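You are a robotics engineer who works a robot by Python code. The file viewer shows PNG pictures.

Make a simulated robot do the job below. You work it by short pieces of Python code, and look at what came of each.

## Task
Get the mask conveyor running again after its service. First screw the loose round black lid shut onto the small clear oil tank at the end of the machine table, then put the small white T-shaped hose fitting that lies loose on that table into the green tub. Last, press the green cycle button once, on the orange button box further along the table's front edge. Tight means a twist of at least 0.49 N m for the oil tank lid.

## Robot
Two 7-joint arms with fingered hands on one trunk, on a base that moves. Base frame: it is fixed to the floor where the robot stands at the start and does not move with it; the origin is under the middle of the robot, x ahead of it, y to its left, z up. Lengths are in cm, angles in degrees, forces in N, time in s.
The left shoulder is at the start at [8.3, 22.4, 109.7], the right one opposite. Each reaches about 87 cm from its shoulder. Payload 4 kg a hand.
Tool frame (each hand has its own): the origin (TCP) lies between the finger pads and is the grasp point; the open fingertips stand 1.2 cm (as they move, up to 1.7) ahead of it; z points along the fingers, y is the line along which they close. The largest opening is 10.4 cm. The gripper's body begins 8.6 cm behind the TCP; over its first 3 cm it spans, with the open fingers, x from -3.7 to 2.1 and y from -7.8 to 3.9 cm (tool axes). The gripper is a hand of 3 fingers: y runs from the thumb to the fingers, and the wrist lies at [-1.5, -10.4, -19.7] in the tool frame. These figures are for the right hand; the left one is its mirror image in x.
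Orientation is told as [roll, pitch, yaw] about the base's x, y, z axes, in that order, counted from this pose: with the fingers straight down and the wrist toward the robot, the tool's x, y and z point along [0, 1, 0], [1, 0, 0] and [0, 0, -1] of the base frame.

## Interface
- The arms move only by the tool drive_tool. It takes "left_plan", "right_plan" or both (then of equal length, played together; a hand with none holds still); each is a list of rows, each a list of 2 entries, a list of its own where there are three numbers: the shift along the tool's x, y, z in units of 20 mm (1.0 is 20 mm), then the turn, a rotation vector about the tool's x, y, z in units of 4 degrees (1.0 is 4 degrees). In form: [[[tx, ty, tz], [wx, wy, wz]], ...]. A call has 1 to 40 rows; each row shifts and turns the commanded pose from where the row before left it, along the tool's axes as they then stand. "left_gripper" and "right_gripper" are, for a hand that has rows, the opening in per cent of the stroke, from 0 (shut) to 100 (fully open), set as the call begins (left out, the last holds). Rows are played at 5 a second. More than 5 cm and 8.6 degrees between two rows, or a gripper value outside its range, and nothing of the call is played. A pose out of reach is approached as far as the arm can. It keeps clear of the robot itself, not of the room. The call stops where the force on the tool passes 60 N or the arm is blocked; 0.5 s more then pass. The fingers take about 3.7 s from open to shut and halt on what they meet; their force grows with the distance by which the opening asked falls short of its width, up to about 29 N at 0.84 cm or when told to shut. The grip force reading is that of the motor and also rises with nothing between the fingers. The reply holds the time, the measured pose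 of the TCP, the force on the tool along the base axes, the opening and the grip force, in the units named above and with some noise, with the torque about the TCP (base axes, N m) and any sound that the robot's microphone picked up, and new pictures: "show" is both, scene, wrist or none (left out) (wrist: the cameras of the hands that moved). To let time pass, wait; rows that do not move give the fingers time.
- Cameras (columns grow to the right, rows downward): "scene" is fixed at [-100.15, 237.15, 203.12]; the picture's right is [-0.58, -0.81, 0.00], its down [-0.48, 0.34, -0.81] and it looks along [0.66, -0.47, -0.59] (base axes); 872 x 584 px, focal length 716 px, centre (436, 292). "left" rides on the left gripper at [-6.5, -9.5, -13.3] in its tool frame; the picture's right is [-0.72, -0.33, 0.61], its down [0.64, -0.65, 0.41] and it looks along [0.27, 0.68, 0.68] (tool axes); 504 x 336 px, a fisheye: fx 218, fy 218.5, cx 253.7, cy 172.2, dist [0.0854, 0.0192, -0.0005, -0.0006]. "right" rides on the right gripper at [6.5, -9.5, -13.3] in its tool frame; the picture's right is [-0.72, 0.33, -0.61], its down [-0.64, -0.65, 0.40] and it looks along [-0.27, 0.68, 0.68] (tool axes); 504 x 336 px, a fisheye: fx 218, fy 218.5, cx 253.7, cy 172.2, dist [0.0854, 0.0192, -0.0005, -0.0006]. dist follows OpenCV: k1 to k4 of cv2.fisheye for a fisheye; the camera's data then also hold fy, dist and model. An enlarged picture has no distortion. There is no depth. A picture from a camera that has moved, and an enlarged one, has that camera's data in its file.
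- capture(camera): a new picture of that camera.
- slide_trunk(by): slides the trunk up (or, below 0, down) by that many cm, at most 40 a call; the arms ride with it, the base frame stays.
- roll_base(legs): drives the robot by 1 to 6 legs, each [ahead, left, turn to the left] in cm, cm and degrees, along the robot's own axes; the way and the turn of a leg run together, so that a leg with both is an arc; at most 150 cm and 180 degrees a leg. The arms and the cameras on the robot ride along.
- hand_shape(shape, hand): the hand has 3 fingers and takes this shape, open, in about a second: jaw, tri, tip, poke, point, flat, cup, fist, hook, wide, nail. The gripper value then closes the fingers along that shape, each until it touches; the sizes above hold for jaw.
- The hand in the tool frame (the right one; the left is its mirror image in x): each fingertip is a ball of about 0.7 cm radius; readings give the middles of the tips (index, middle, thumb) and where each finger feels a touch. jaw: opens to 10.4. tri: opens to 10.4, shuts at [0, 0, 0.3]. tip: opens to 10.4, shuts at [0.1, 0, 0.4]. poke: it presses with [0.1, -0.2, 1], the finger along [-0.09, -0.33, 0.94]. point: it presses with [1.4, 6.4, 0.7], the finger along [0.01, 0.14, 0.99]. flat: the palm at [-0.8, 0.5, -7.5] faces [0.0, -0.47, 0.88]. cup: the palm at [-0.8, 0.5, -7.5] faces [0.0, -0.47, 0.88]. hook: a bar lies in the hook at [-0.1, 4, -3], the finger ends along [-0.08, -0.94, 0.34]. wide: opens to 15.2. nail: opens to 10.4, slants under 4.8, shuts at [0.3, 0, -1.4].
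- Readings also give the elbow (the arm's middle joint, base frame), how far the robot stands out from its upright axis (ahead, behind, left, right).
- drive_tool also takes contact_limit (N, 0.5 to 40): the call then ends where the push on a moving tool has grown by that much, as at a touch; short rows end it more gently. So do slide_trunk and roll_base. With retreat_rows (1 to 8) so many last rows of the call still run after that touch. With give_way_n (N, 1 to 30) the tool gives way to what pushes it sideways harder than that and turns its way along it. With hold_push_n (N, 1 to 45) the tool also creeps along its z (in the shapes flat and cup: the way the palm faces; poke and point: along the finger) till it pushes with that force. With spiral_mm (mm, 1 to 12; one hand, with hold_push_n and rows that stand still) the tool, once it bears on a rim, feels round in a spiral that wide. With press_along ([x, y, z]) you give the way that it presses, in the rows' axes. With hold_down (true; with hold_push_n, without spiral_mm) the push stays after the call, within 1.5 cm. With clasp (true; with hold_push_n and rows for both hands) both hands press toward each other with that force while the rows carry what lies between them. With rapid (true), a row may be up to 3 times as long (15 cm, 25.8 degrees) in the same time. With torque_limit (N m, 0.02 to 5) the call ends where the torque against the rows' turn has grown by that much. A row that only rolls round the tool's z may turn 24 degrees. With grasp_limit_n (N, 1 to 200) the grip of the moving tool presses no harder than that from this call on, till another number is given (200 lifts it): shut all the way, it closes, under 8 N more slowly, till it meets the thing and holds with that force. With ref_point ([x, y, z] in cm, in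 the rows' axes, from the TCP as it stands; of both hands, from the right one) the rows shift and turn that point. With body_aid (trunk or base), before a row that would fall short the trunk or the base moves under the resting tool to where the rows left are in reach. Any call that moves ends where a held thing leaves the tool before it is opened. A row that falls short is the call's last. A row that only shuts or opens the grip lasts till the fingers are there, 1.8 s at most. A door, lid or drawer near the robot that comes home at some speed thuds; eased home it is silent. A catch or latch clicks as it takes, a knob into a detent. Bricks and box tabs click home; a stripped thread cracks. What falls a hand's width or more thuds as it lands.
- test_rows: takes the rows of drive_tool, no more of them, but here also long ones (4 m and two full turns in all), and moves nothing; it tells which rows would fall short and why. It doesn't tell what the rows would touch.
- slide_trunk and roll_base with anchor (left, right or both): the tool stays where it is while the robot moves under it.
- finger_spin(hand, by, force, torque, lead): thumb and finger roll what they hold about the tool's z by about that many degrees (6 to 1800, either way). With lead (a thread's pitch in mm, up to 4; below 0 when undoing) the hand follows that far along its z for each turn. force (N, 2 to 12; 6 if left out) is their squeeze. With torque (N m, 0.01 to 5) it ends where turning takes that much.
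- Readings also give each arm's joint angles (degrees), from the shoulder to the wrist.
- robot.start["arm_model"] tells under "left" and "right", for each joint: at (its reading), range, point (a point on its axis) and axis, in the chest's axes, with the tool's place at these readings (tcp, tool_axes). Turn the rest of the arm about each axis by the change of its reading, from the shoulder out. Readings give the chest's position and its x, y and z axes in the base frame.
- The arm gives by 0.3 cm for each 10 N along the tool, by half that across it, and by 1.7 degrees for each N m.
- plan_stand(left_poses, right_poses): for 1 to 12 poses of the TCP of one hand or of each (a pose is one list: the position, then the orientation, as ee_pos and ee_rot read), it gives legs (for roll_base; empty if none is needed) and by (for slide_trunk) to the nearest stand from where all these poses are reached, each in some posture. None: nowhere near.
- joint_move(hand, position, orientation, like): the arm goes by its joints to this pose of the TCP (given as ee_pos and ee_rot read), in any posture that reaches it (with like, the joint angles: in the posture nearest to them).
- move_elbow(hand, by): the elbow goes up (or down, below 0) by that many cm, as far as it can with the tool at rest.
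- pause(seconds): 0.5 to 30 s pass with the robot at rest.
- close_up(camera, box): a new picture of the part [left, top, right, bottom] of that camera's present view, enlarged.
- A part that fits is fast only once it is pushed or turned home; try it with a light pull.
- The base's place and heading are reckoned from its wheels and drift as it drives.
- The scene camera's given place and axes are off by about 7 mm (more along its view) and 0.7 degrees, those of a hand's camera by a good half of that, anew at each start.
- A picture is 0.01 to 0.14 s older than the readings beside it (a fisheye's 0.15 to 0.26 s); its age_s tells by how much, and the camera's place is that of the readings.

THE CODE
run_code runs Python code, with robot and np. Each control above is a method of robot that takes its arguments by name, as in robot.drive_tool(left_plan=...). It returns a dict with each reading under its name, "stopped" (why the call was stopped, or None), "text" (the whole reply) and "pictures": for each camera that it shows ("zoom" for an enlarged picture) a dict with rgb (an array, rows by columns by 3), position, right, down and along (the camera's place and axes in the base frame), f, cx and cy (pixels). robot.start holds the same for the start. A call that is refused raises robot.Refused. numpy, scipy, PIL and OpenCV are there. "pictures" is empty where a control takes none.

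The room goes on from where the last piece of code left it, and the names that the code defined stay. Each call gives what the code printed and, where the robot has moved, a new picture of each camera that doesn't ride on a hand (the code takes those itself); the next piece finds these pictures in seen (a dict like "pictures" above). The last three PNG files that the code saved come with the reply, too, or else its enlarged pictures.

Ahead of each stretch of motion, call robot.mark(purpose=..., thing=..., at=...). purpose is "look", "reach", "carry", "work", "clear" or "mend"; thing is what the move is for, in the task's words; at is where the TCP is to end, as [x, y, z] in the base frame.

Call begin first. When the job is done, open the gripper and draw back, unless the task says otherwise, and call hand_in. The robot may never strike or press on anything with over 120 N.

Request:
begin()

```text
The code runs in /workdir/runs/start0.
time_s: 0.0
left_ee_pos: [51.1, 33.8, 106.67]
left_ee_rot: [0.0, 0.1, 0.0]
left_ft_force: [-0.4, 0.0, -0.3]
left_moment: [0.02, 0.0, 0.02]
left_width: 10.34
left_finger_force: 0.1
left_shape: jaw
left_fingertips: [[-0.59, 5.87, 0.29], [1.11, 5.9, 0.41], [0.05, -5.93, 0.14]]
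left_joint angles: [38.0, 71.5, 3.4, 117.5, 71.5, -102.5, 35.2]
left_elbow: [21.93, 51.07, 105.22]
right_ee_pos: [58.86, -16.27, 104.6]
right_ee_rot: [0.0, 0.0, 0.0]
right_ft_force: [0.0, 0.5, 0.6]
right_moment: [0.0, 0.02, 0.05]
right_width: 10.37
right_finger_force: 0.0
right_shape: jaw
right_fingertips: [[0.56, 5.79, 0.3], [-1.12, 5.89, 0.41], [-0.05, -5.87, 0.2]]
right_joint angles: [77.6, 64.2, -48.9, 109.7, -111.4, 89.5, -120.9]
right_elbow: [32.34, -43.69, 114.38]
trunk travel left (down, up): [-50.8, 43.2]
robot x, y, heading: [-0.05, -0.2, 0.3]
stands out: [66.5, 30.4, 59.1, 51.0]
chest position: [0.26, 0.12, 109.18]
chest axes: [[1.0, 0.0, -0.0025], [0.0, 1.0, -0.0006], [0.0025, 0.0006, 1.0]]
at 0 s; pictures: scene
```

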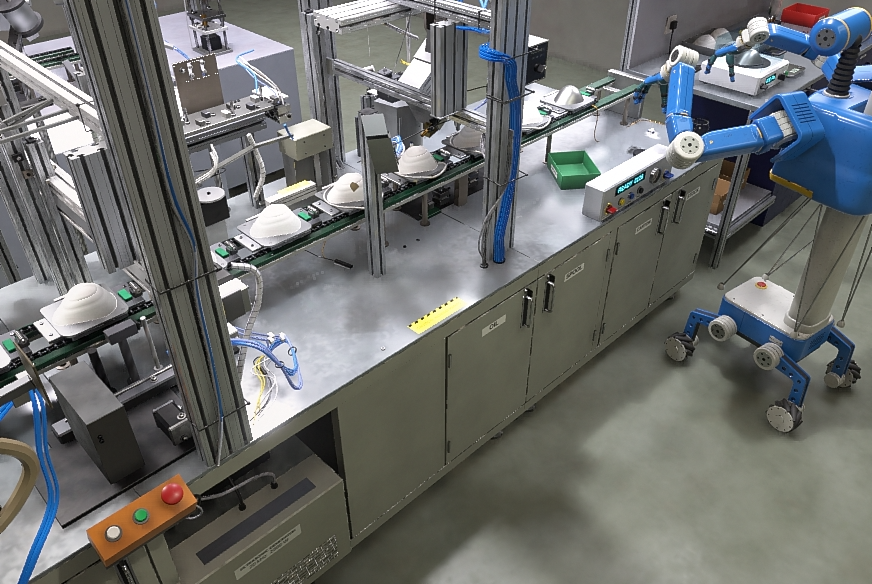

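```python
from PIL import Image
import json
def save(p,name,scale=1):
    im=Image.fromarray(p['rgb'])
    if scale!=1: im=im.resize((int(im.width*scale),int(im.height*scale)),Image.LANCZOS)
    im.save(name)
print(robot.start.keys())
print(robot.start['arm_model'])
r=robot.close_up(camera='scene',box=[590,70,750,190]); z1=r['pictures']['zoom']; save(z1,'z1.png')
print({k:v for k,v in z1.items() if k!='rgb'})
r=robot.capture(camera='left'); L0=r['pictures']['left']; save(L0,'l0.png',2)
r=robot.capture(camera='right'); R0=r['pictures']['right']; save(R0,'r0.png',2)
print({k:v for k,v in R0.items() if k!='rgb'})
print(r['text'])
```

```text
dict_keys(['stopped', 'text', 'time_s', 'left_ee_pos', 'left_ee_rot', 'left_ft_force', 'left_moment', 'left_width', 'left_finger_force', 'left_shape', 'left_fingertips', 'left_joint angles', 'left_elbow', 'right_ee_pos', 'right_ee_rot', 'right_ft_force', 'right_moment', 'right_width', 'right_finger_force', 'right_shape', 'right_fingertips', 'right_joint angles', 'right_elbow', 'trunk travel left (down, up)', 'robot x, y, heading', 'stands out', 'chest position', 'chest axes', 'pictures', 'arm_model'])
{'left': {'at': [37.98, 71.53, 3.38, 117.46, 71.48, -102.47, 35.18], 'range': [[-66.0, 170.0], [-23.0, 147.0], [-147.0, 147.0], [2.0, 144.0], [-164.0, 164.0], [-115.0, 115.0], [-172.0, 172.0]], 'point': [[6.73, 15.43, 0.11], [8.0, 22.3, 0.54], [11.45, 31.06, -1.36], [21.76, 51.01, -3.87], [28.93, 47.45, 3.18], [39.92, 35.21, 17.42], [43.25, 35.21, 13.04]], 'axis': [[0.0007, -0.9552, -0.2961], [0.7867, -0.1822, 0.5898], [-0.3592, -0.9122, 0.1973], [0.5475, -0.3772, -0.7469], [-0.505, 0.5628, -0.6544], [-0.4587, -0.8173, -0.3488], [-0.6048, -0.0004, 0.7964]], 'slides': [False, False, False, False, False, False, False], 'tcp': [50.44, 33.71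, -2.26], 'tool_axes': [[-0.0001, 1.0, 0.0004], [1.0, 0.0001, 0.0038], [0.0038, 0.0004, -1.0]]}, 'right': {'at': [77.59, 64.19, -48.86, 109.73, -111.41, 89.51, -120.9], 'range': [[-66.0, 170.0], [-23.0, 147.0], [-147.0, 147.0], [2.0, 144.0], [-164.0, 164.0], [-115.0, 115.0], [-172.0, 172.0]], 'point': [[6.73, -15.57, 0.09], [8.74, -22.09, 1.65], [15.14, -29.21, 2.39], [32.09, -43.9, 5.18], [38.89, -36.55, 8.87], [47.89, -17.89, 15.49], [51.22, -17.88, 11.11]], 'axis': [[-0.0007, -0.9555, 0.2949], [-0.2125, -0.288, -0.9337], [0.6659, -0.7421, 0.0774], [-0.3105, -0.1813, 0.9331], [0.4138, 0.858, 0.3044], [-0.6834, 0.5137, -0.5187], [0.6049, 0.0007, -0.7963]], 'slides': [False, False, False, False, False, False, False], 'tcp': [58.42, -16.36, -4.19], 'tool_axes': [[-0.0004, 1.0, 0.0006], [1.0, 0.0004, 0.0039], [0.0039, 0.0006, -1.0]]}}
{'position': array([-100.15,  237.15,  203.12]), 'right': array([-0.5817, -0.8134,  0.    ]), 'down': array([-0.481 ,  0.344 , -0.8064]), 'along': array([ 0.6559, -0.4691, -0.5914]), 'f': 3483.5, 'cx': -702.8, 'cy': 1080.4, 'age_s': 0.069}
{'position': array([ 49.53,  -9.93, 117.94]), 'right': array([ 0.328 , -0.7189,  0.6129]), 'down': array([-0.6527, -0.6415, -0.403 ]), 'along': array([ 0.6828, -0.2679, -0.6797]), 'f': 218.0, 'cx': 253.7, 'cy': 172.2, 'fy': 218.5, 'dist': array([ 0.0854,  0.0192, -0.0005, -0.0006]), 'model': 'fisheye', 'age_s': 0.184}
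taken
at 0 s; pictures: z1.png, l0.png, r0.png
```

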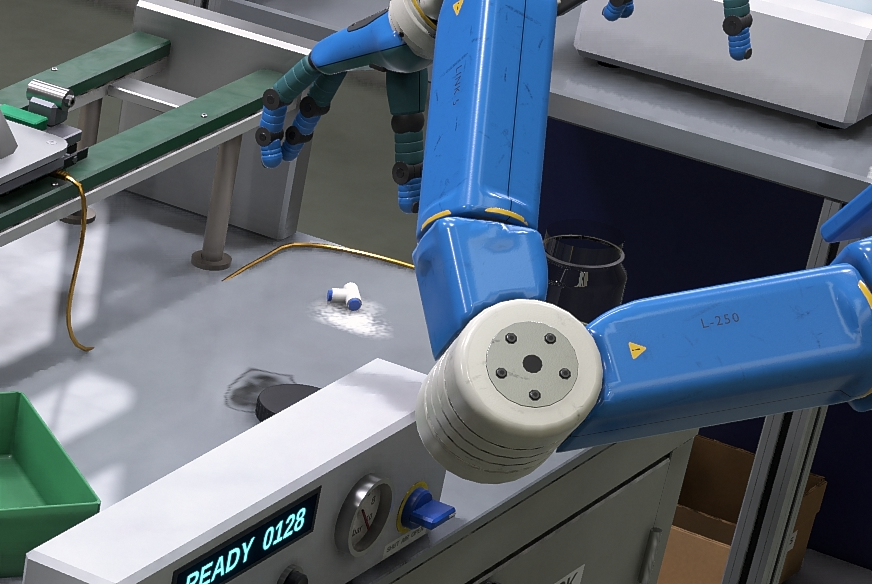

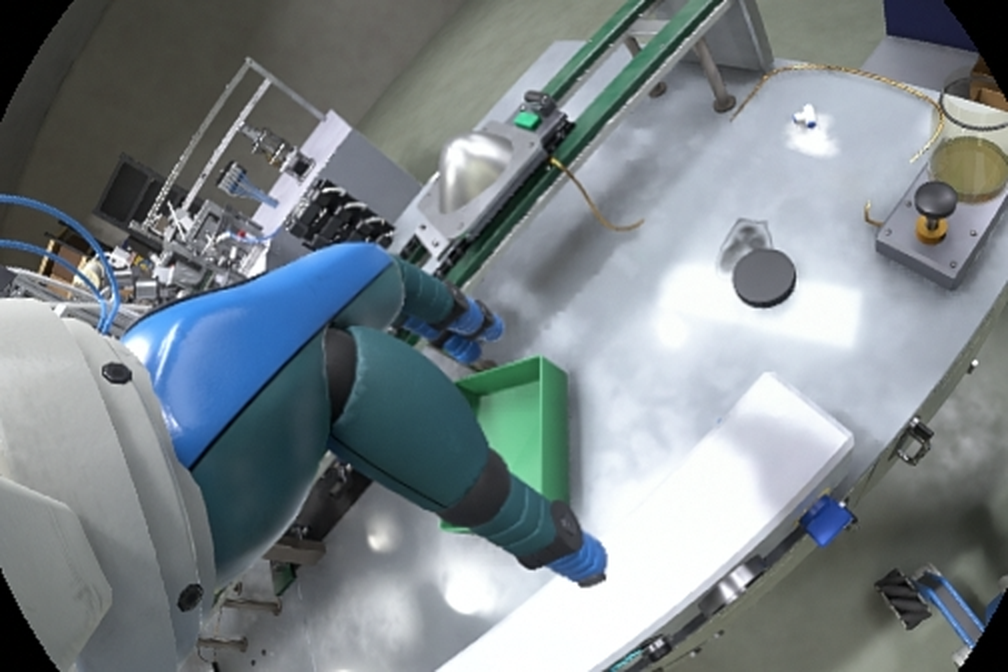

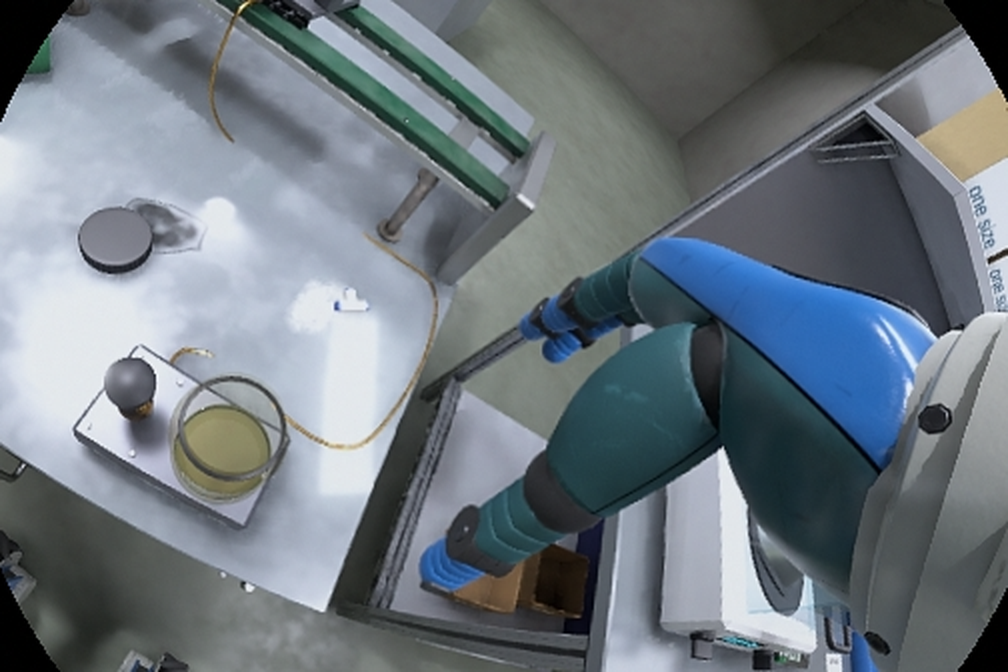

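```python
import cv2
def ray(p,u,v):
    if p.get('model')=='fisheye':
        K=np.array([[p['f'],0,p['cx']],[0,p['fy'],p['cy']],[0,0,1.]])
        x=(u-p['cx'])/p['f']; y=(v-p['cy'])/p['fy']; td=np.hypot(x,y); k=p['dist']
        t=td
        for i in range(30):
            t=t-(t*(1+k[0]*t**2+k[1]*t**4+k[2]*t**6+k[3]*t**8)-td)/(1+3*k[0]*t**2+5*k[1]*t**4+7*k[2]*t**6+9*k[3]*t**8)
        d=np.array([x/td*np.sin(t),y/td*np.sin(t),np.cos(t)]) if td>1e-9 else np.array([0,0,1.])
    else:
        d=np.array([(u-p['cx'])/p['f'],(v-p['cy'])/p.get('fy',p['f']),1.])
    w=d[0]*np.array(p['right'])+d[1]*np.array(p['down'])+d[2]*np.array(p['along'])
    return np.array(p['position'],float),w/np.linalg.norm(w)
def proj(p,X):
    X=np.atleast_2d(np.array(X,float))-np.array(p['position'])
    c=np.stack([X@np.array(p['right']),X@np.array(p['down']),X@np.array(p['along'])],1)
    if p.get('model')=='fisheye':
        rr=np.hypot(c[:,0],c[:,1]); t=np.arctan2(rr,c[:,2]); k=p['dist']
        td=t*(1+k[0]*t**2+k[1]*t**4+k[2]*t**6+k[3]*t**8)
        return np.stack([p['cx']+p['f']*td*c[:,0]/rr,p['cy']+p['fy']*td*c[:,1]/rr],1)
    return np.stack([p['cx']+p['f']*c[:,0]/c[:,2],p['cy']+p.get('fy',p['f'])*c[:,1]/c[:,2]],1)
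def tri(*obs):
    A=np.zeros((3,3));b=np.zeros(3);rs=[ray(*o) for o in obs]
    for o,d in rs:
        M=np.eye(3)-np.outer(d,d);A+=M;b+=M@o
    X=np.linalg.solve(A,b)
    return X.round(2),[round(float(np.linalg.norm(np.cross(X-o,d))),2) for o,d in rs]
def onz(p,u,v,z):
    o,d=ray(p,u,v); return (o+d*(z-o[2])/d[2]).round(2)
def zoom(cam,box,name):
    p=robot.close_up(camera=cam,box=box)['pictures']['zoom']; save(p,name); print(name,p['rgb'].shape,p['f']); return p
Rt=zoom('right',[25,160,160,275],'rt.png')
Rl=zoom('right',[25,85,115,150],'rl.png')
Rf=zoom('right',[145,130,205,170],'rf.png')
```

```text
rt.png (504, 504, 3) 465.4
rl.png (504, 504, 3) 635.2
rf.png (504, 504, 3) 1626.4
at 0 s; pictures: rt.png, rl.png, rf.png
```

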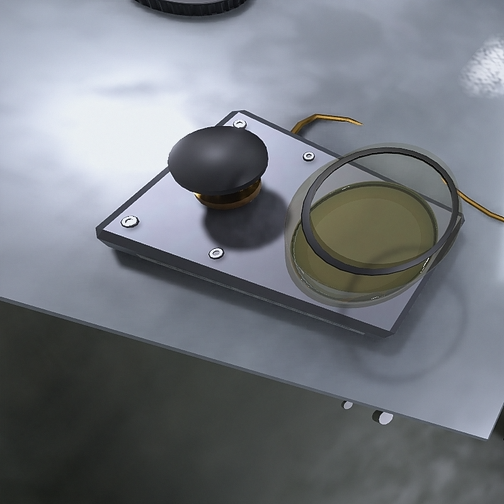

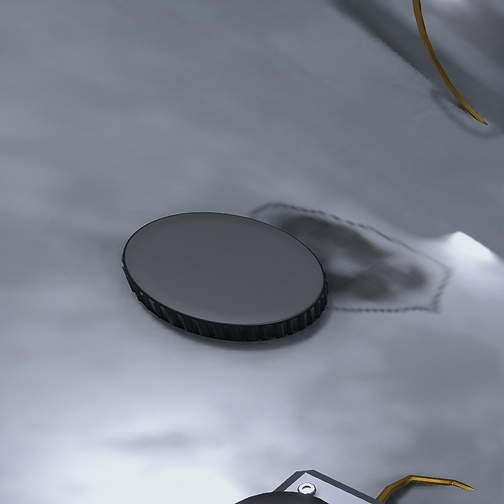

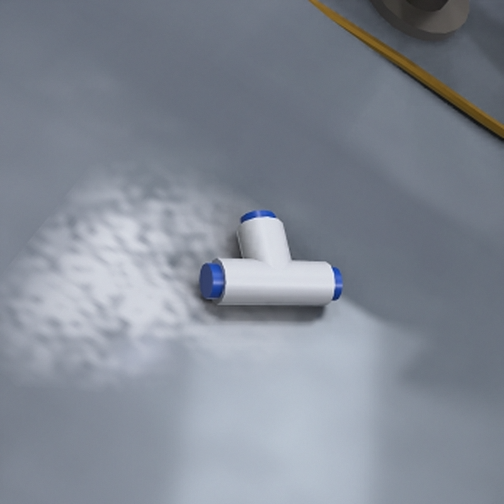

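```python
Lt=zoom('left',[420,25,504,150],'lt.png')
Ll=zoom('left',[345,110,420,165],'ll.png')
Lf=zoom('left',[375,40,430,80],'lf.png')
```

```text
lt.png (504, 504, 3) 248.8
ll.png (504, 504, 3) 1070.7
lf.png (504, 504, 3) 1146.4
at 0 s; pictures: lt.png, ll.png, lf.png
```

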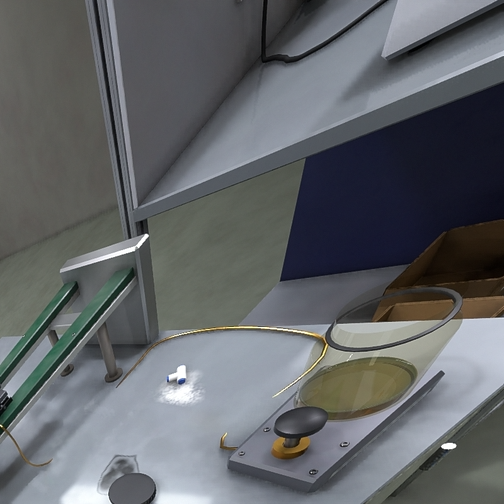

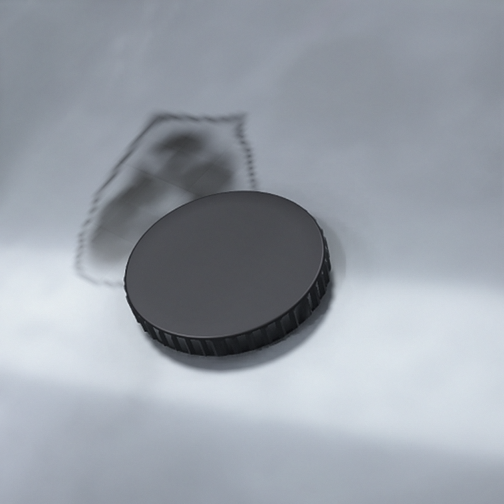

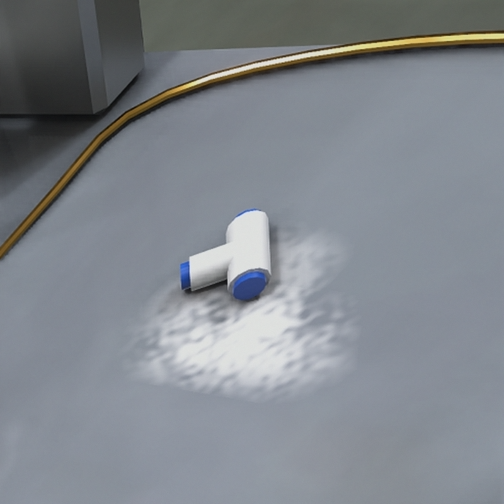

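```python
from scipy.optimize import least_squares
print('fit blue end',tri((Rf,209,281),(Lf,249,286),(z1,356,304)))
print('fit blue end',tri((Rf,209,281),(Lf,249,286)))
print('fit stem end',tri((Rf,257,215),(Lf,184,276),(z1,330,296)))
print('fit far end',tri((Rf,340,283),(Lf,250,220)))
print('lid',tri((Rl,224,267),(Ll,226,263)))
print('screws',tri((Rt,130,221),(Lt,313,472)),tri((Rt,216,253),(Lt,345,444)),tri((Rt,239,124),(Lt,241,453)),tri((Rt,308,156),(Lt,267,429)))
print('knob',tri((Rt,218,158),(Lt,301,420)))
def fitcircle(obs,x0):
    def res(x):
        out=[]
        for p,pts in obs:
            for u,v in pts:
                o,d=ray(p,u,v); X=o+d*(x[2]-o[2])/d[2]
                out.append(np.hypot(X[0]-x[0],X[1]-x[1])-x[3])
        return out
    s=least_squares(res,x0); return s.x.round(2),np.round(s.fun,2)
print(fitcircle([(Rl,[(124,253),(195,212),(325,280),(255,324),(160,303),(270,230)]),(Ll,[(126,280),(245,191),(324,245),(200,336),(285,305),(165,215)])],[60,20,78,3.5]))
print(fitcircle([(Rt,[(302,215),(390,147),(459,200),(370,275),(335,165),(435,248)]),(Lt,[(327,340),(464,298),(440,287),(355,351),(380,299),(420,336)])],[45,0,88,3.5]))
Lt2=zoom('left',[462,30,504,105],'lt2.png')
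Rt2=zoom('right',[78,180,150,255],'rt2.png')
St=zoom('scene',[675,100,720,140],'st.png')
```

```text
fit blue end (array([78.38, -5.9 , 76.69]), [0.63, 0.47, 1.06])
fit blue end (array([77.78, -6.05, 76.68]), [0.11, 0.11])
fit stem end (array([81.15, -5.61, 76.62]), [0.48, 0.54, 0.95])
fit far end (array([80.61, -8.72, 76.59]), [0.01, 0.01])
lid (array([65.83, 14.23, 78.13]), [0.0, 0.0])
screws (array([52.57,  2.1 , 79.33]), [0.16, 0.16]) (array([53.17, -1.89, 79.36]), [0.17, 0.17]) (array([59.29,  3.15, 79.36]), [0.15, 0.15]) (array([59.88, -0.84, 79.36]), [0.14, 0.14])
knob (array([56.17,  0.63, 84.36]), [0.15, 0.15])
(array([66.14, 14.23, 77.87,  3.27]), array([ 0.1 ,  0.09,  0.09,  0.07,  0.08, -0.26,  0.06, -0.02, -0.02,
       -0.01, -0.23,  0.06]))
(array([57.5 , -7.4 , 88.21,  3.36]), array([ 0.12, -0.01,  0.04,  0.19, -0.06, -0.05,  0.1 , -0.06,  0.06,
        0.02, -0.11, -0.24]))
lt2.png (504, 504, 3) 289.9
rt2.png (504, 504, 3) 1022.9
st.png (584, 872, 3) 10450.4
at 0 s; pictures: lt2.png, rt2.png, st.png
```

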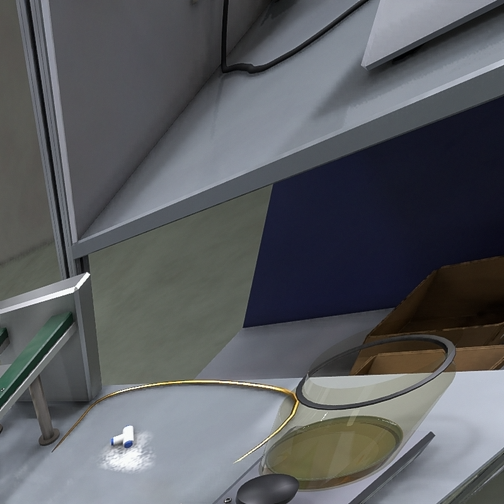

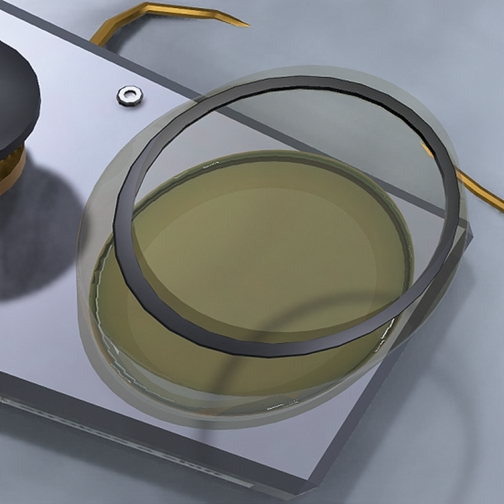

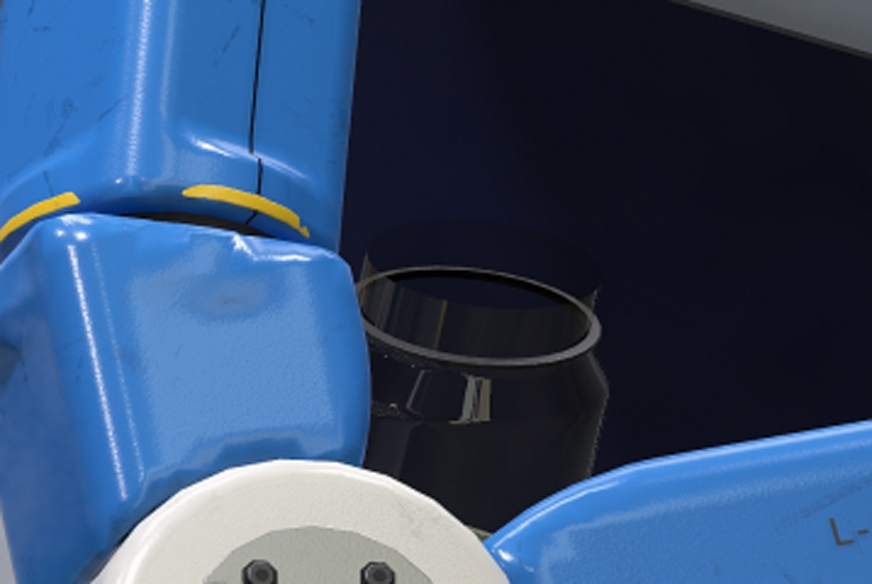

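```python
def enh(p,name,scale=2,g=1.0,lo=0,hi=255,box=None):
    a=p['rgb'].astype(float)
    if box: a=a[box[1]:box[3],box[0]:box[2]]
    a=np.clip((a-lo)/(hi-lo),0,1)**g*255
    im=Image.fromarray(a.astype(np.uint8)); im=im.resize((int(im.width*scale),int(im.height*scale)),Image.BICUBIC); im.save(name)
enh(St,'a.png',1,0.6,0,90)
enh(Rl,'b.png',4,0.7,0,200,[100,180,350,370])
enh(Ll,'c.png',4,0.7,0,200,[100,180,350,380])
```

```text
at 0 s; pictures: a.png, b.png, c.png
```

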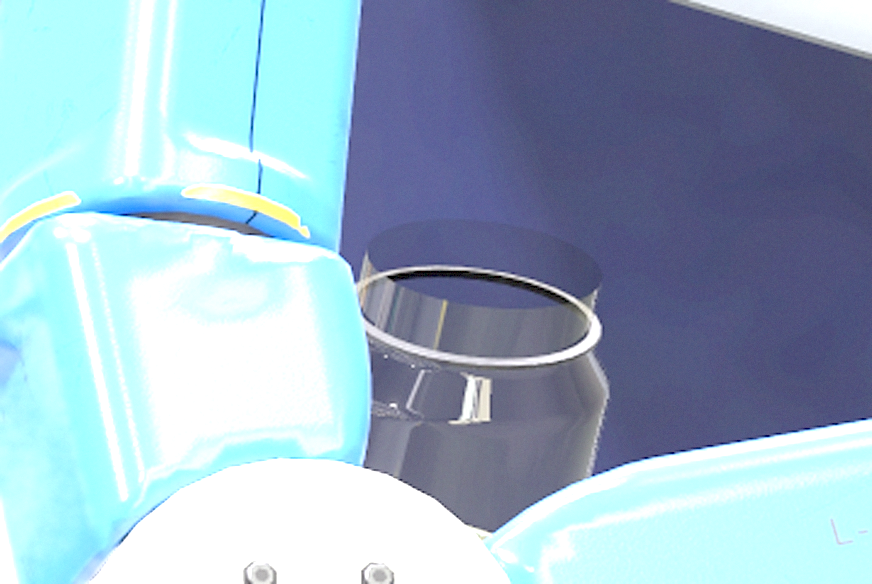

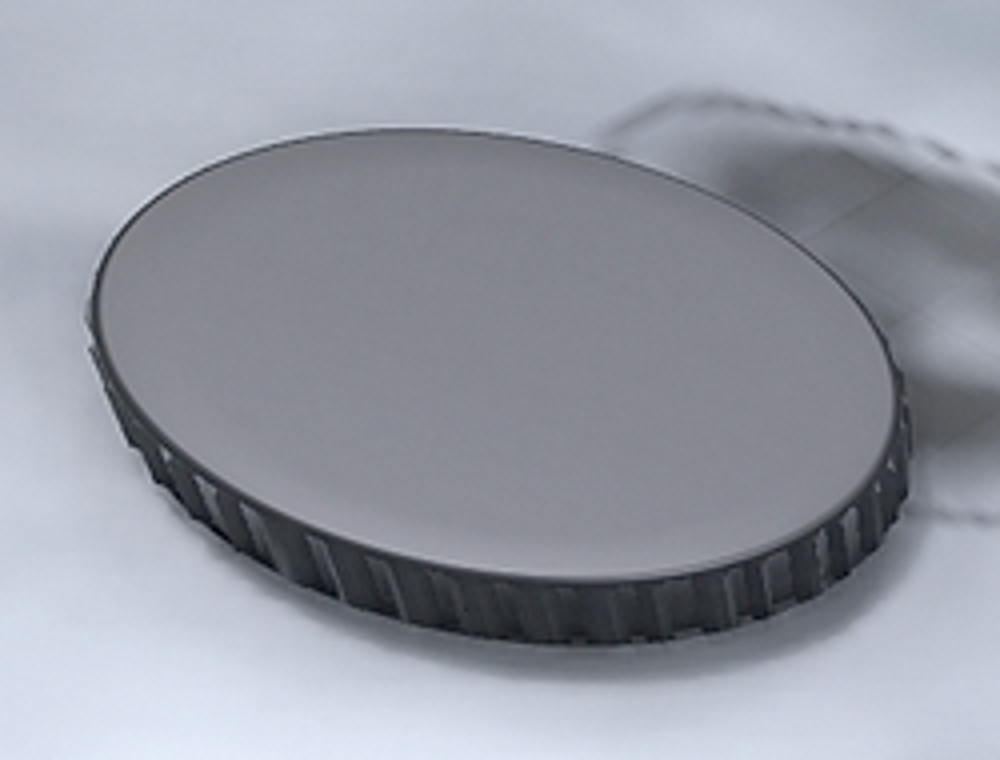

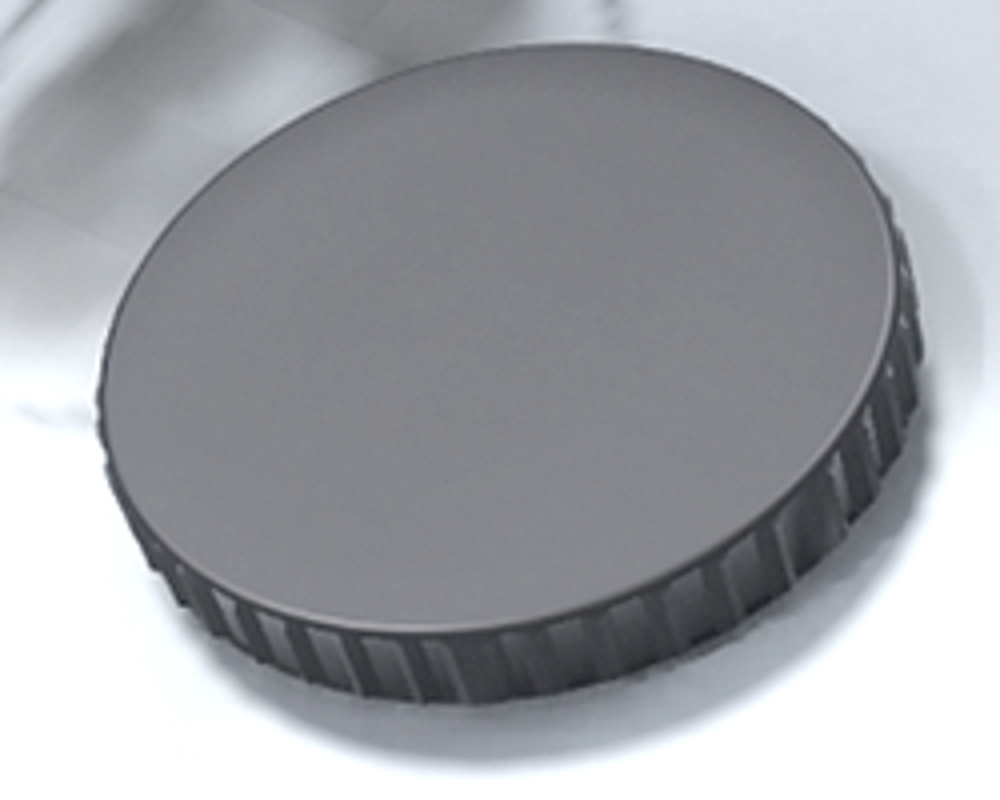

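```python
def sc(pts,ox,oy,s): return [((u+0.5)/s-0.5+ox,(v+0.5)/s-0.5+oy) for u,v in pts]
Rtop=sc([(93,300),(140,205),(250,148),(410,127),(600,152),(750,212),(850,292),(902,400),(850,510),(720,570),(570,585),(400,562),(250,500),(140,415)],100,180,4)
Ltop=sc([(102,400),(150,260),(270,135),(420,65),(580,43),(720,62),(830,125),(895,270),(850,420),(740,530),(600,600),(420,634),(260,615),(150,545)],100,180,4)
print(fitcircle([(Rl,Rtop),(Ll,Ltop)],[66,14,78,3.3]))
Rbot=sc([(160,480),(240,552),(345,602),(470,635),(600,646),(730,630),(850,570)],100,180,4)
Lbot=sc([(185,605),(265,662),(360,697),(470,703),(600,683),(740,620),(850,530),(915,410)],100,180,4)
print(fitcircle([(Rl,Rbot),(Ll,Lbot)],[66,14,77,3.3]))
ringR=[(113,235),(150,143),(205,97),(300,75),(400,105),(445,155),(459,205),(440,270),(390,323),(330,350),(265,357),(185,335),(135,292)]
ringL=[(297,395),(313,368),(360,345),(425,336),(455,349),(440,372),(390,398),(335,409)]
print(fitcircle([(Rt2,ringR),(Lt2,ringL)],[57,-7,88,3.3]))
ringS=[(358,290),(440,265),(530,278),(590,308),(602,333),(570,362),(510,368),(430,358),(380,338)]
print([onz(St,u,v,88.2) for u,v in ringS])
for z in (88.2,):
    P=np.array([onz(St,u,v,z)[:2] for u,v in ringS]); s=least_squares(lambda x:np.hypot(*(P-x[:2]).T)-x[2],[57,-7,3]); print(s.x,s.fun.round(2)); cS=s.x
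neckS=[(365,247),(390,228),(450,219),(530,230),(585,252),(602,278),(580,301),(510,310),(440,299),(385,275)]
def res(x):
    return [np.hypot(*(onz2(St,u,v,x[0])[:2]-cS[:2]))-x[1] for u,v in neckS]
def onz2(p,u,v,z):
    o,d=ray(p,u,v); return (o+d*(z-o[2])/d[2])
s=least_squares(res,[89.5,3]); print(s.x,s.fun.round(2))
S0=robot.start['pictures']['scene']
Stub=zoom('scene',[535,135,615,200],'tub.png')
Sb=zoom('scene',[75,460,215,575],'btn.png')
Ltub=zoom('left',[205,160,305,280],'ltub.png')
```

```text
(array([66.18, 14.27, 77.8 ,  3.36]), array([ 0.05,  0.07,  0.06,  0.03,  0.  , -0.02, -0.05,  0.01,  0.07,
        0.08,  0.08,  0.08,  0.02,  0.03, -0.04, -0.07, -0.  ,  0.01,
       -0.01,  0.  , -0.02, -0.08, -0.09, -0.11, -0.11, -0.06,  0.04,
        0.05]))
(array([66.16, 14.22, 76.45,  3.38]), array([ 0.06,  0.07,  0.05,  0.03,  0.04,  0.03, -0.04,  0.01, -0.01,
        0.02, -0.02, -0.03, -0.08, -0.07, -0.07]))
(array([57.5 , -7.4 , 88.26,  3.41]), array([ 0.11, -0.  ,  0.01, -0.08, -0.19, -0.17, -0.05,  0.05,  0.15,
        0.17,  0.16,  0.12,  0.11,  0.09,  0.24,  0.16, -0.19, -0.23,
       -0.3 , -0.17,  0.01]))
[array([62.75, -6.56, 88.2 ]), array([62.55, -9.84, 88.2 ]), array([ 60.51, -11.13,  88.2 ]), array([ 58.22, -10.75,  88.2 ]), array([56.93, -9.58, 88.2 ]), array([56.19, -7.23, 88.2 ]), array([56.88, -5.57, 88.2 ]), array([58.59, -4.35, 88.2 ]), array([60.26, -4.35, 88.2 ])]
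[59.66279118 -7.70397592  3.4486815 ] [-0.16  0.14  0.08 -0.08 -0.13  0.06  0.06  0.07 -0.04]
[89.70937109  3.12118317] [ 0.14  0.09  0.07 -0.07 -0.07 -0.14 -0.06  0.02 -0.    0.01]
tub.png (584, 872, 3) 6431.0
btn.png (584, 872, 3) 3634.9
ltub.png (504, 504, 3) 855.4
at 0 s; pictures: tub.png, btn.png, ltub.png
```

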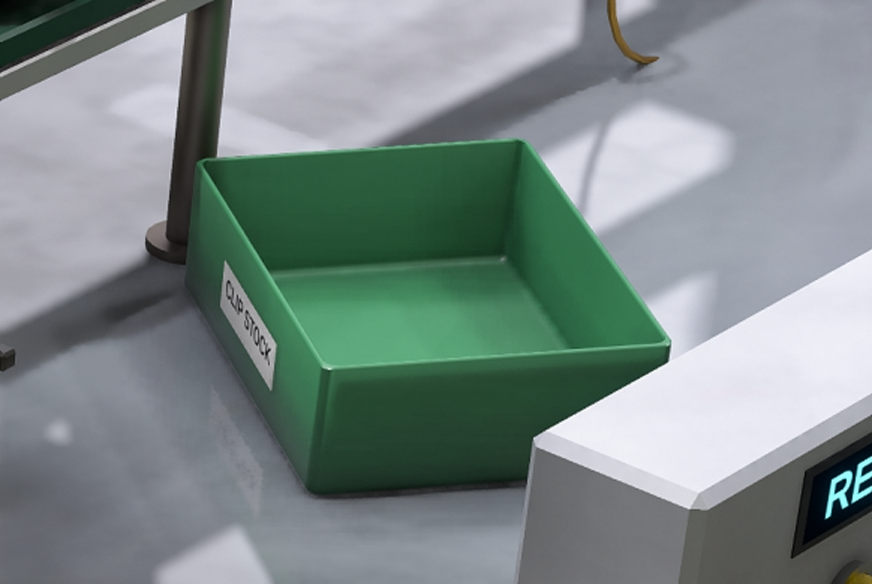

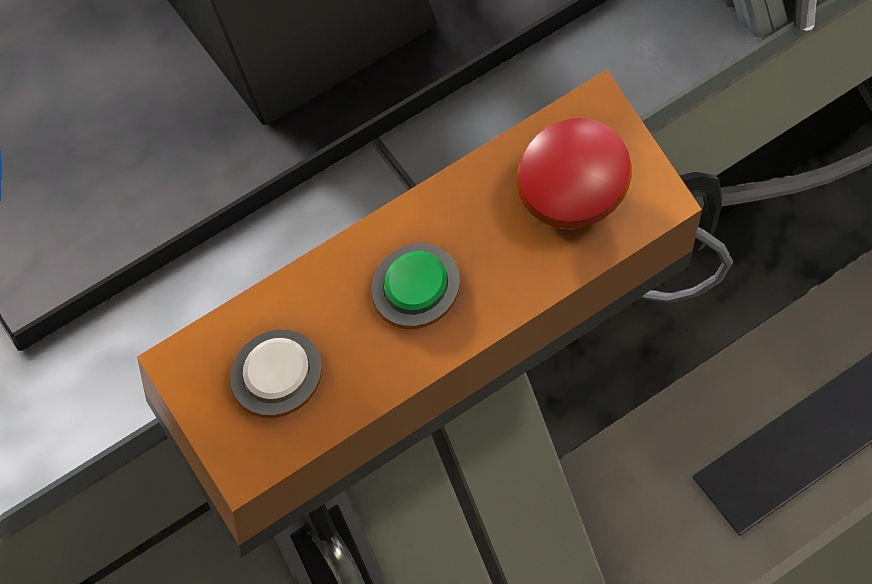

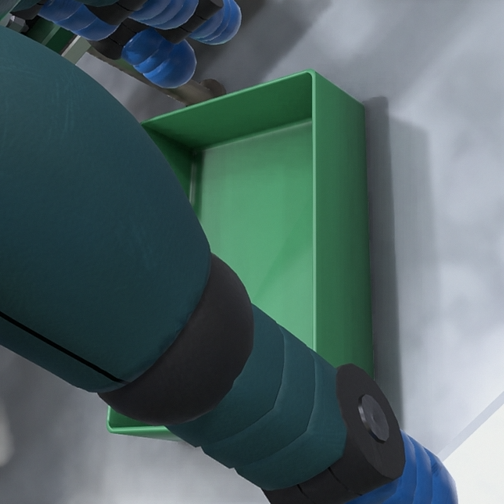

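```python
print('tub corner',tri((Ltub,314,71),(Stub,523,140)), onz(Ltub,364,108,76.2))
for uv in [(200,160),(523,140),(670,343),(328,368)]: print('tub top',onz(Stub,*uv,83.5))
print('tub bottom',onz(Stub,310,494,76.2),onz(Stub,186,285,76.2))
print('L tub',onz(Ltub,314,71,82.5),onz(Ltub,108,430,82.5))
print('panel corner',tri((L0,769/2,373/2),(z1,379,358)))
print('panel',[onz(L0,u/2,v/2,86) for u,v in [(769,373),(853,437),(440,668),(610,660)]])
print('table edge R',[onz(R0,u/2,v/2,76.2) for u,v in [(0,443),(150,543),(325,610),(400,430),(455,290)]])
print('table edge S',[onz(S0,u,v,76.2) for u,v in [(718,160),(600,228),(440,322),(340,388),(200,478),(30,577)]])
print('btn',[onz(Sb,416,279,z) for z in (78,80,82,84,86)])
print('plate',[onz(Rt,u,v,79.3) for u,v in [(97,232),(238,110),(463,217),(390,335)]])
from scipy.spatial.transform import Rotation as Rot
B=np.array([[0,1,0],[1,0,0],[0,0,-1.]]).T
def R_of(rpy): return Rot.from_euler('xyz',rpy,degrees=True).as_matrix()@B
def rpy_of(R): return Rot.from_matrix(R@B.T).as_euler('xyz',degrees=True)
Sw=zoom('scene',[600,0,872,182],'sw.png')
Sw2=zoom('scene',[600,230,872,450],'sw2.png')
```

```text
tub corner (array([75.74, 39.27, 81.59]), [0.79, 0.79]) [74.23 38.89 76.2 ]
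tub top [80.92 54.35 83.5 ]
tub top [74.29 41.69 83.5 ]
tub top [57.14 50.54 83.5 ]
tub top [63.62 63.39 83.5 ]
tub bottom [65.77 61.3  76.2 ] [83.   52.33 76.2 ]
L tub [73.93 38.65 82.5 ] [63.45 60.02 82.5 ]
panel corner (array([54.14, 23.06, 88.61]), [0.79, 0.79])
panel [array([54.38, 22.33, 86.  ]), array([46.75, 20.96, 86.  ]), array([48.3 , 62.16, 86.  ]), array([42.91, 44.58, 86.  ])]
table edge R [array([47.03,  7.15, 76.2 ]), array([48.6 , -6.97, 76.2 ]), array([ 51.77, -22.23,  76.2 ]), array([ 70.91, -19.74,  76.2 ]), array([ 92.55, -15.89,  76.2 ])]
table edge S [array([47.62, -7.4 , 76.2 ]), array([38.09, 69.43, 76.2 ]), array([ 28.25, 143.92,  76.2 ]), array([ 21.3, 180.2,  76.2]), array([ 14.37, 219.48,  76.2 ]), array([ 10.34, 255.12,  76.2 ])]
btn [array([ 10.6 , 233.17,  78.  ]), array([  8.83, 233.24,  80.  ]), array([  7.06, 233.3 ,  82.  ]), array([  5.29, 233.36,  84.  ]), array([  3.52, 233.43,  86.  ])]
plate [array([51.38,  2.54, 79.3 ]), array([59.8 ,  3.85, 79.3 ]), array([ 61.99, -10.96,  79.3 ]), array([ 53.65, -12.28,  79.3 ])]
sw.png (584, 872, 3) 2294.7
sw2.png (584, 872, 3) 1900.1
at 0 s; pictures: sw.png, sw2.png
```

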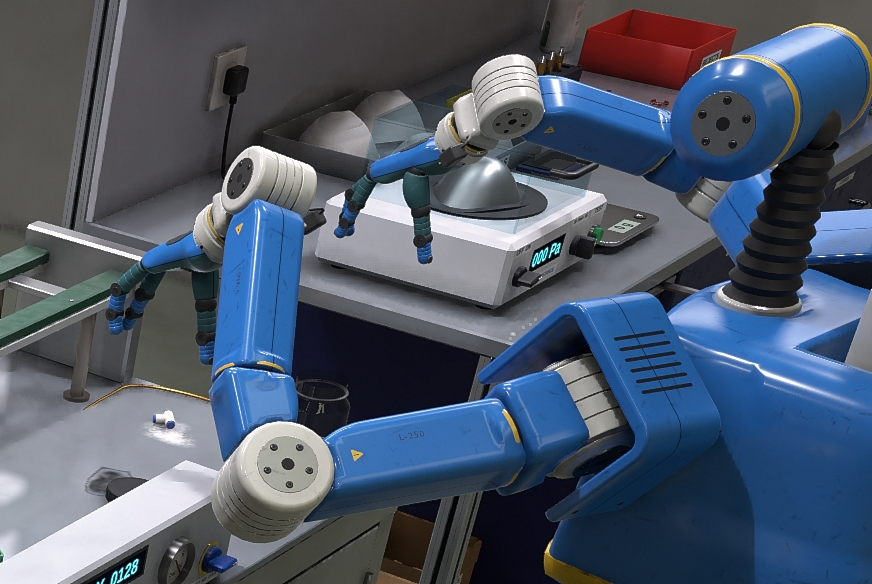

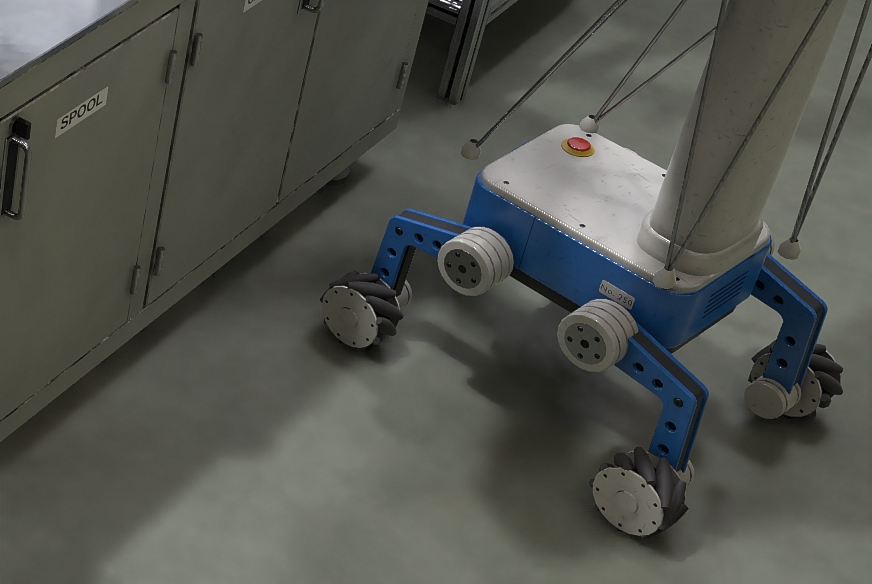

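```python
from scipy.spatial.transform import Slerp
ST=dict(robot.start)
def upd(r):
    for k,v in r.items():
        if k not in('pictures',): ST[k]=v
    return r
def pose(h): return np.array(ST[h+'_ee_pos'],float),R_of(ST[h+'_ee_rot'])
def rows_from(poses):
    rows=[]
    for (p0,Ra),(p1,Rb) in zip(poses[:-1],poses[1:]):
        t=Ra.T@(np.array(p1)-np.array(p0))/2.0
        w=Rot.from_matrix(Ra.T@Rb).as_rotvec(degrees=True)/4
        rows.append([t.tolist(),w.tolist()])
    return rows
def P(x,y,z,yaw,roll=0,pitch=0): return (np.array([x,y,z],float),R_of([roll,pitch,yaw]))
for y0 in (60,90,120,150):
    ps=[pose('right'),P(66.2,14.25,88,min(y0,90)),P(66.2,14.25,78,min(y0,90)),P(66.2,14.25,95,min(y0,90)),P(57.5,-7.4,95,y0),P(57.5,-7.4,90,y0)]+[P(57.5,-7.4,90,y) for y in range(y0-15,-200,-15)]
    r=robot.test_rows(right_plan=rows_from(ps))
    print(y0,r['text'])
print(r.keys())
```

```text
60 right hand would fall short: row 1, 2, 3, 4, 5 (row 1: joint 7 at its end (1 is at the shoulder); short by 3.9 cm and 7.0 degrees; another posture of the arm reaches the last pose; with body_aid the robot looks for a place from which the rows are in reach)
right fingertips at the last pose, as now bent (base frame): [[51.7, -6.5, 89.9], [52.0, -4.8, 89.8], [63.2, -8.9, 90.0]]
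90 right hand would fall short: row 1, 2, 3, 4, 5, 6, 7 (row 1: joint 7 at its end (1 is at the shoulder); short by 14.6 cm and 37.0 degrees; another posture of the arm reaches the last pose; with body_aid the robot looks for a place from which the rows are in reach)
right fingertips at the last pose, as now bent (base frame): [[51.7, -6.5, 89.9], [52.0, -4.8, 89.8], [63.2, -8.9, 90.0]]
120 right hand would fall short: row 1, 2, 3, 4, 5, 6, 7, 8, 9 (row 1: joint 7 at its end (1 is at the shoulder); short by 14.6 cm and 37.0 degrees; another posture of the arm reaches the last pose; with body_aid the robot looks for a place from which the rows are in reach)
right fingertips at the last pose, as now bent (base frame): [[51.7, -6.5, 89.9], [52.0, -4.8, 89.8], [63.2, -8.9, 90.0]]
150 right hand would fall short: row 1, 2, 3, 4, 5, 6, 7, 8, 9, 10, 11 (row 1: joint 7 at its end (1 is at the shoulder); short by 14.6 cm and 37.0 degrees; another posture of the arm reaches the last pose; with body_aid the robot looks for a place from which the rows are in reach)
right fingertips at the last pose, as now bent (base frame): [[51.7, -6.5, 89.9], [52.0, -4.8, 89.8], [63.2, -8.9, 90.0]]
dict_keys(['stopped', 'text', 'right hand would fall short', 'right fingertips at the last pose, as now bent (base frame)', 'pictures'])
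at 0 s; pictures: scene
```

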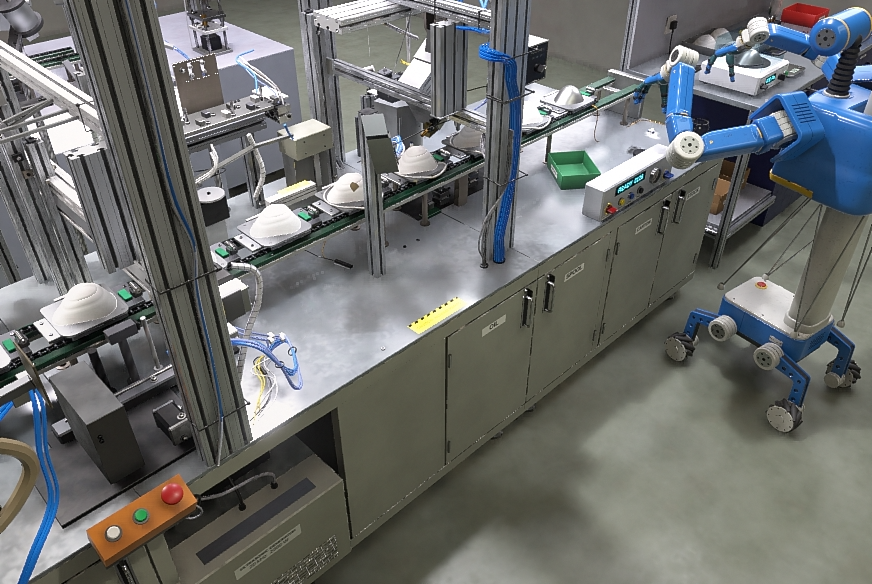

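```python
AM=robot.start['arm_model']
def fk(h,q,chest=None,full=False):
    m=AM[h]; R=np.eye(3); t=np.zeros(3); pts=[];axs=[]
    for i in range(7):
        a=np.array(m['axis'][i]); p=np.array(m['point'][i])
        pts.append(R@p+t); axs.append(R@a)
        Ri=Rot.from_rotvec(a*np.radians(q[i]-m['at'][i])).as_matrix()
        t=t+R@(p-Ri@p); R=R@Ri
    tcp=R@np.array(m['tcp'])+t; Rt=R@np.array(m['tool_axes']).T
    cp=np.array(ST['chest position']) if chest is None else np.array(chest); CA=np.array(ST['chest axes']).T
    if full: return CA@tcp+cp,CA@Rt,[CA@p+cp for p in pts],[CA@a for a in axs]
    return CA@tcp+cp,CA@Rt
def ik(h,T,q0,chest=None,w=0.002):
    lo,hi=np.array(AM[h]['range']).T
    def res(q):
        p,R=fk(h,q,chest); return np.r_[p-T[0],Rot.from_matrix(R@T[1].T).as_rotvec(degrees=True)*0.3,w*(q-q0)]
    s=least_squares(res,np.clip(q0,lo+2.01,hi-2.01),bounds=(lo+2,hi-2)); return s.x,np.linalg.norm(s.fun[:6])
for h in ('right','left'):
  for cz in (109.2,):
    ch=[0.26,0.12,cz]
    for sgn in (1,-1):
        q=np.array(ST[h+'_joint angles'])
        for y in range(0,sgn*240,sgn*15):
            q,e=ik(h,P(57.5,-7.4,90,y),q,ch)
            f=fk(h,q,ch,True)
            print(h,cz,y,q.round(0),round(e,2),'elbow',f[2][3].round(0))
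            if e>0.5: break
for h in ('right','left'):
  for sgn in (1,-1):
    ps=[pose(h),P(57.5,-7.4,95,0) if h=='right' else P(57.5,10,95,0),P(57.5,-7.4,90,0)]+[P(57.5,-7.4,90,y) for y in range(sgn*10,sgn*240,sgn*10)]
    print(h,sgn,robot.test_rows(**{h+'_plan':rows_from(ps)})['text'])
```

```text
right 109.2 0 [  69.   50.  -61.  113. -131.   86. -106.] 0.0 elbow [ 36. -39. 107.]
right 109.2 15 [  67.   53.  -59.  113. -126.   75. -121.] 0.0 elbow [ 35. -41. 107.]
right 109.2 30 [  66.   56.  -58.  111. -118.   66. -140.] 0.0 elbow [ 34. -42. 107.]
right 109.2 45 [  65.   56.  -56.  107. -107.   61. -161.] 0.0 elbow [ 33. -42. 107.]
right 109.2 60 [  92.   63.  -93.  108.  -90.   36. -170.] 1.81 elbow [ 34. -41. 118.]
right 109.2 0 [  69.   50.  -61.  113. -131.   86. -106.] 0.0 elbow [ 36. -39. 107.]
right 109.2 -15 [  71.   45.  -61.  111. -134.   97.  -92.] 0.0 elbow [ 37. -37. 106.]
right 109.2 -30 [  72.   40.  -62.  107. -134.  107.  -80.] 0.0 elbow [ 38. -34. 106.]
right 109.2 -45 [  76.   37.  -66.  101. -129.  113.  -65.] 0.0 elbow [ 39. -32. 107.]
right 109.2 -60 [  85.   35.  -75.   95. -117.  113.  -49.] 0.0 elbow [ 40. -29. 111.]
right 109.2 -75 [  91.   33.  -82.   87. -105.  113.  -36.] 0.0 elbow [ 41. -27. 114.]
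right 109.2 -90 [ 95.  30. -87.  79. -94. 113. -25.] 0.0 elbow [ 41. -25. 115.]
right 109.2 -105 [ 97.  27. -91.  71. -84. 113. -15.] 0.0 elbow [ 41. -23. 116.]
right 109.2 -120 [ 99.  24. -95.  63. -74. 113.  -6.] 0.0 elbow [ 41. -21. 116.]
right 109.2 -135 [100.  23. -99.  56. -64. 113.   3.] 0.0 elbow [ 41. -20. 116.]
right 109.2 -150 [  99.   22. -100.   50.  -57.  113.   14.] 0.0 elbow [ 41. -20. 116.]
right 109.2 -165 [ 97.  23. -99.  47. -51. 112.  25.] 0.0 elbow [ 41. -21. 115.]
right 109.2 -180 [ 96.  26. -98.  47. -45. 108.  38.] 0.0 elbow [ 41. -23. 115.]
right 109.2 -195 [ 95.  30. -97.  51. -40. 102.  51.] 0.0 elbow [ 41. -25. 115.]
right 109.2 -210 [ 95.  35. -97.  56. -36.  94.  64.] 0.0 elbow [ 40. -28. 116.]
right 109.2 -225 [ 95.  41. -97.  64. -33.  83.  76.] 0.0 elbow [ 40. -31. 116.]
left 109.2 0 [  63.   15.  -47.   96.   26. -103.   65.] 0.0 elbow [38. 22. 97.]
left 109.2 15 [  65.   10.  -47.   91.   21. -111.   77.] 0.0 elbow [38. 20. 98.]
left 109.2 30 [  76.   13.  -59.   85.   36. -113.   99.] 0.0 elbow [ 40.  19. 103.]
left 109.2 45 [  86.   13.  -69.   78.   51. -113.  118.] 0.0 elbow [ 41.  17. 108.]
left 109.2 60 [  93.   10.  -76.   68.   64. -113.  131.] 0.0 elbow [ 40.  15. 111.]
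left 109.2 75 [  98.    6.  -82.   57.   77. -113.  141.] 0.0 elbow [ 39.  12. 113.]
left 109.2 90 [ 102.    1.  -90.   44.   90. -113.  149.] 0.0 elbow [ 38.   9. 114.]
left 109.2 105 [ 106.   -7. -106.   27.  111. -113.  152.] 0.01 elbow [ 36.   5. 114.]
left 109.2 120 [ 108.  -14. -145.   15.  155. -113.  156.] 0.73 elbow [ 35.   3. 112.]
left 109.2 0 [  63.   15.  -47.   96.   26. -103.   65.] 0.0 elbow [38. 22. 97.]
left 109.2 -15 [ 62.  18. -46.  98.  33. -94.  52.] 0.0 elbow [38. 25. 97.]
left 109.2 -30 [ 61.  21. -44.  98.  40. -87.  38.] 0.0 elbow [38. 26. 97.]
left 109.2 -45 [ 60.  23. -42.  96.  50. -81.  21.] 0.0 elbow [38. 27. 97.]
left 109.2 -60 [ 61.  23. -40.  91.  60. -78.   3.] 0.0 elbow [38. 28. 98.]
left 109.2 -75 [ 62.  22. -39.  85.  70. -79. -16.] 0.0 elbow [38. 27. 98.]
left 109.2 -90 [ 64.  20. -37.  77.  78. -83. -35.] 0.0 elbow [39. 25. 99.]
left 109.2 -105 [ 67.  17. -37.  68.  85. -89. -52.] 0.0 elbow [ 39.  23. 100.]
left 109.2 -120 [ 71.  13. -37.  57.  89. -96. -69.] 0.0 elbow [ 40.  21. 102.]
left 109.2 -135 [  77.    9.  -38.   45.   91. -103.  -86.] 0.0 elbow [ 40.  17. 104.]
left 109.2 -150 [  85.    3.  -40.   28.   91. -110. -106.] 0.0 elbow [ 40.  13. 108.]
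left 109.2 -165 [  94.   -3.  -62.   11.  107. -113. -128.] 0.64 elbow [ 38.   8. 111.]
right 1 right hand would fall short: row 8, 9, 10, 11, 12, 13, 14, 15, 16, 17, 18, 19, 20, 21, 22, 23, 24, 25 (row 8: joint 7 at its end (1 is at the shoulder); short by 0.1 cm and 6.0 degrees; another posture of the arm reaches the last pose; with body_aid the robot looks for a place from which the rows are in reach)
right fingertips at the last pose, as now bent (base frame): [[54.2, -12.3, 89.9], [52.8, -11.2, 89.8], [61.3, -2.9, 90.0]]
right -1 every row is in reach
right fingertips at the last pose, as now bent (base frame): [[53.3, -3.4, 89.9], [54.5, -2.2, 89.8], [61.3, -11.9, 90.0]]
left 1 left hand would fall short: row 7, 8, 9, 10, 11, 12, 13, 14, 15, 16, 17, 18, 19, 20, 21, 22, 23, 24, 25 (row 7: the arm would meet the other arm; short by 0.0 cm and 4.0 degrees; another posture of the arm reaches the last pose; with body_aid the robot looks for a place from which the rows are in reach)
left fingertips at the last pose, as now bent (base frame): [[53.1, -11.5, 89.7], [54.3, -12.7, 89.6], [61.1, -2.9, 89.9]]
left -1 left hand would fall short: row 19, 20, 21, 22, 23, 24, 25 (row 19: the arm is stretched; short by 0.2 cm and 10.0 degrees; no clear posture reaches the last pose from here; it does with the base 7.1 cm ahead and -7.1 to the left; it does with the tool turned by [-23.0, -19.0, 0.0] degrees about the base axes; with body_aid the robot looks for a place from which the rows are in reach)
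left fingertips at the last pose, as now bent (base frame): [[54.0, -2.6, 89.7], [52.7, -3.6, 89.6], [61.1, -11.9, 89.9]]
at 0 s; pictures: scene
```

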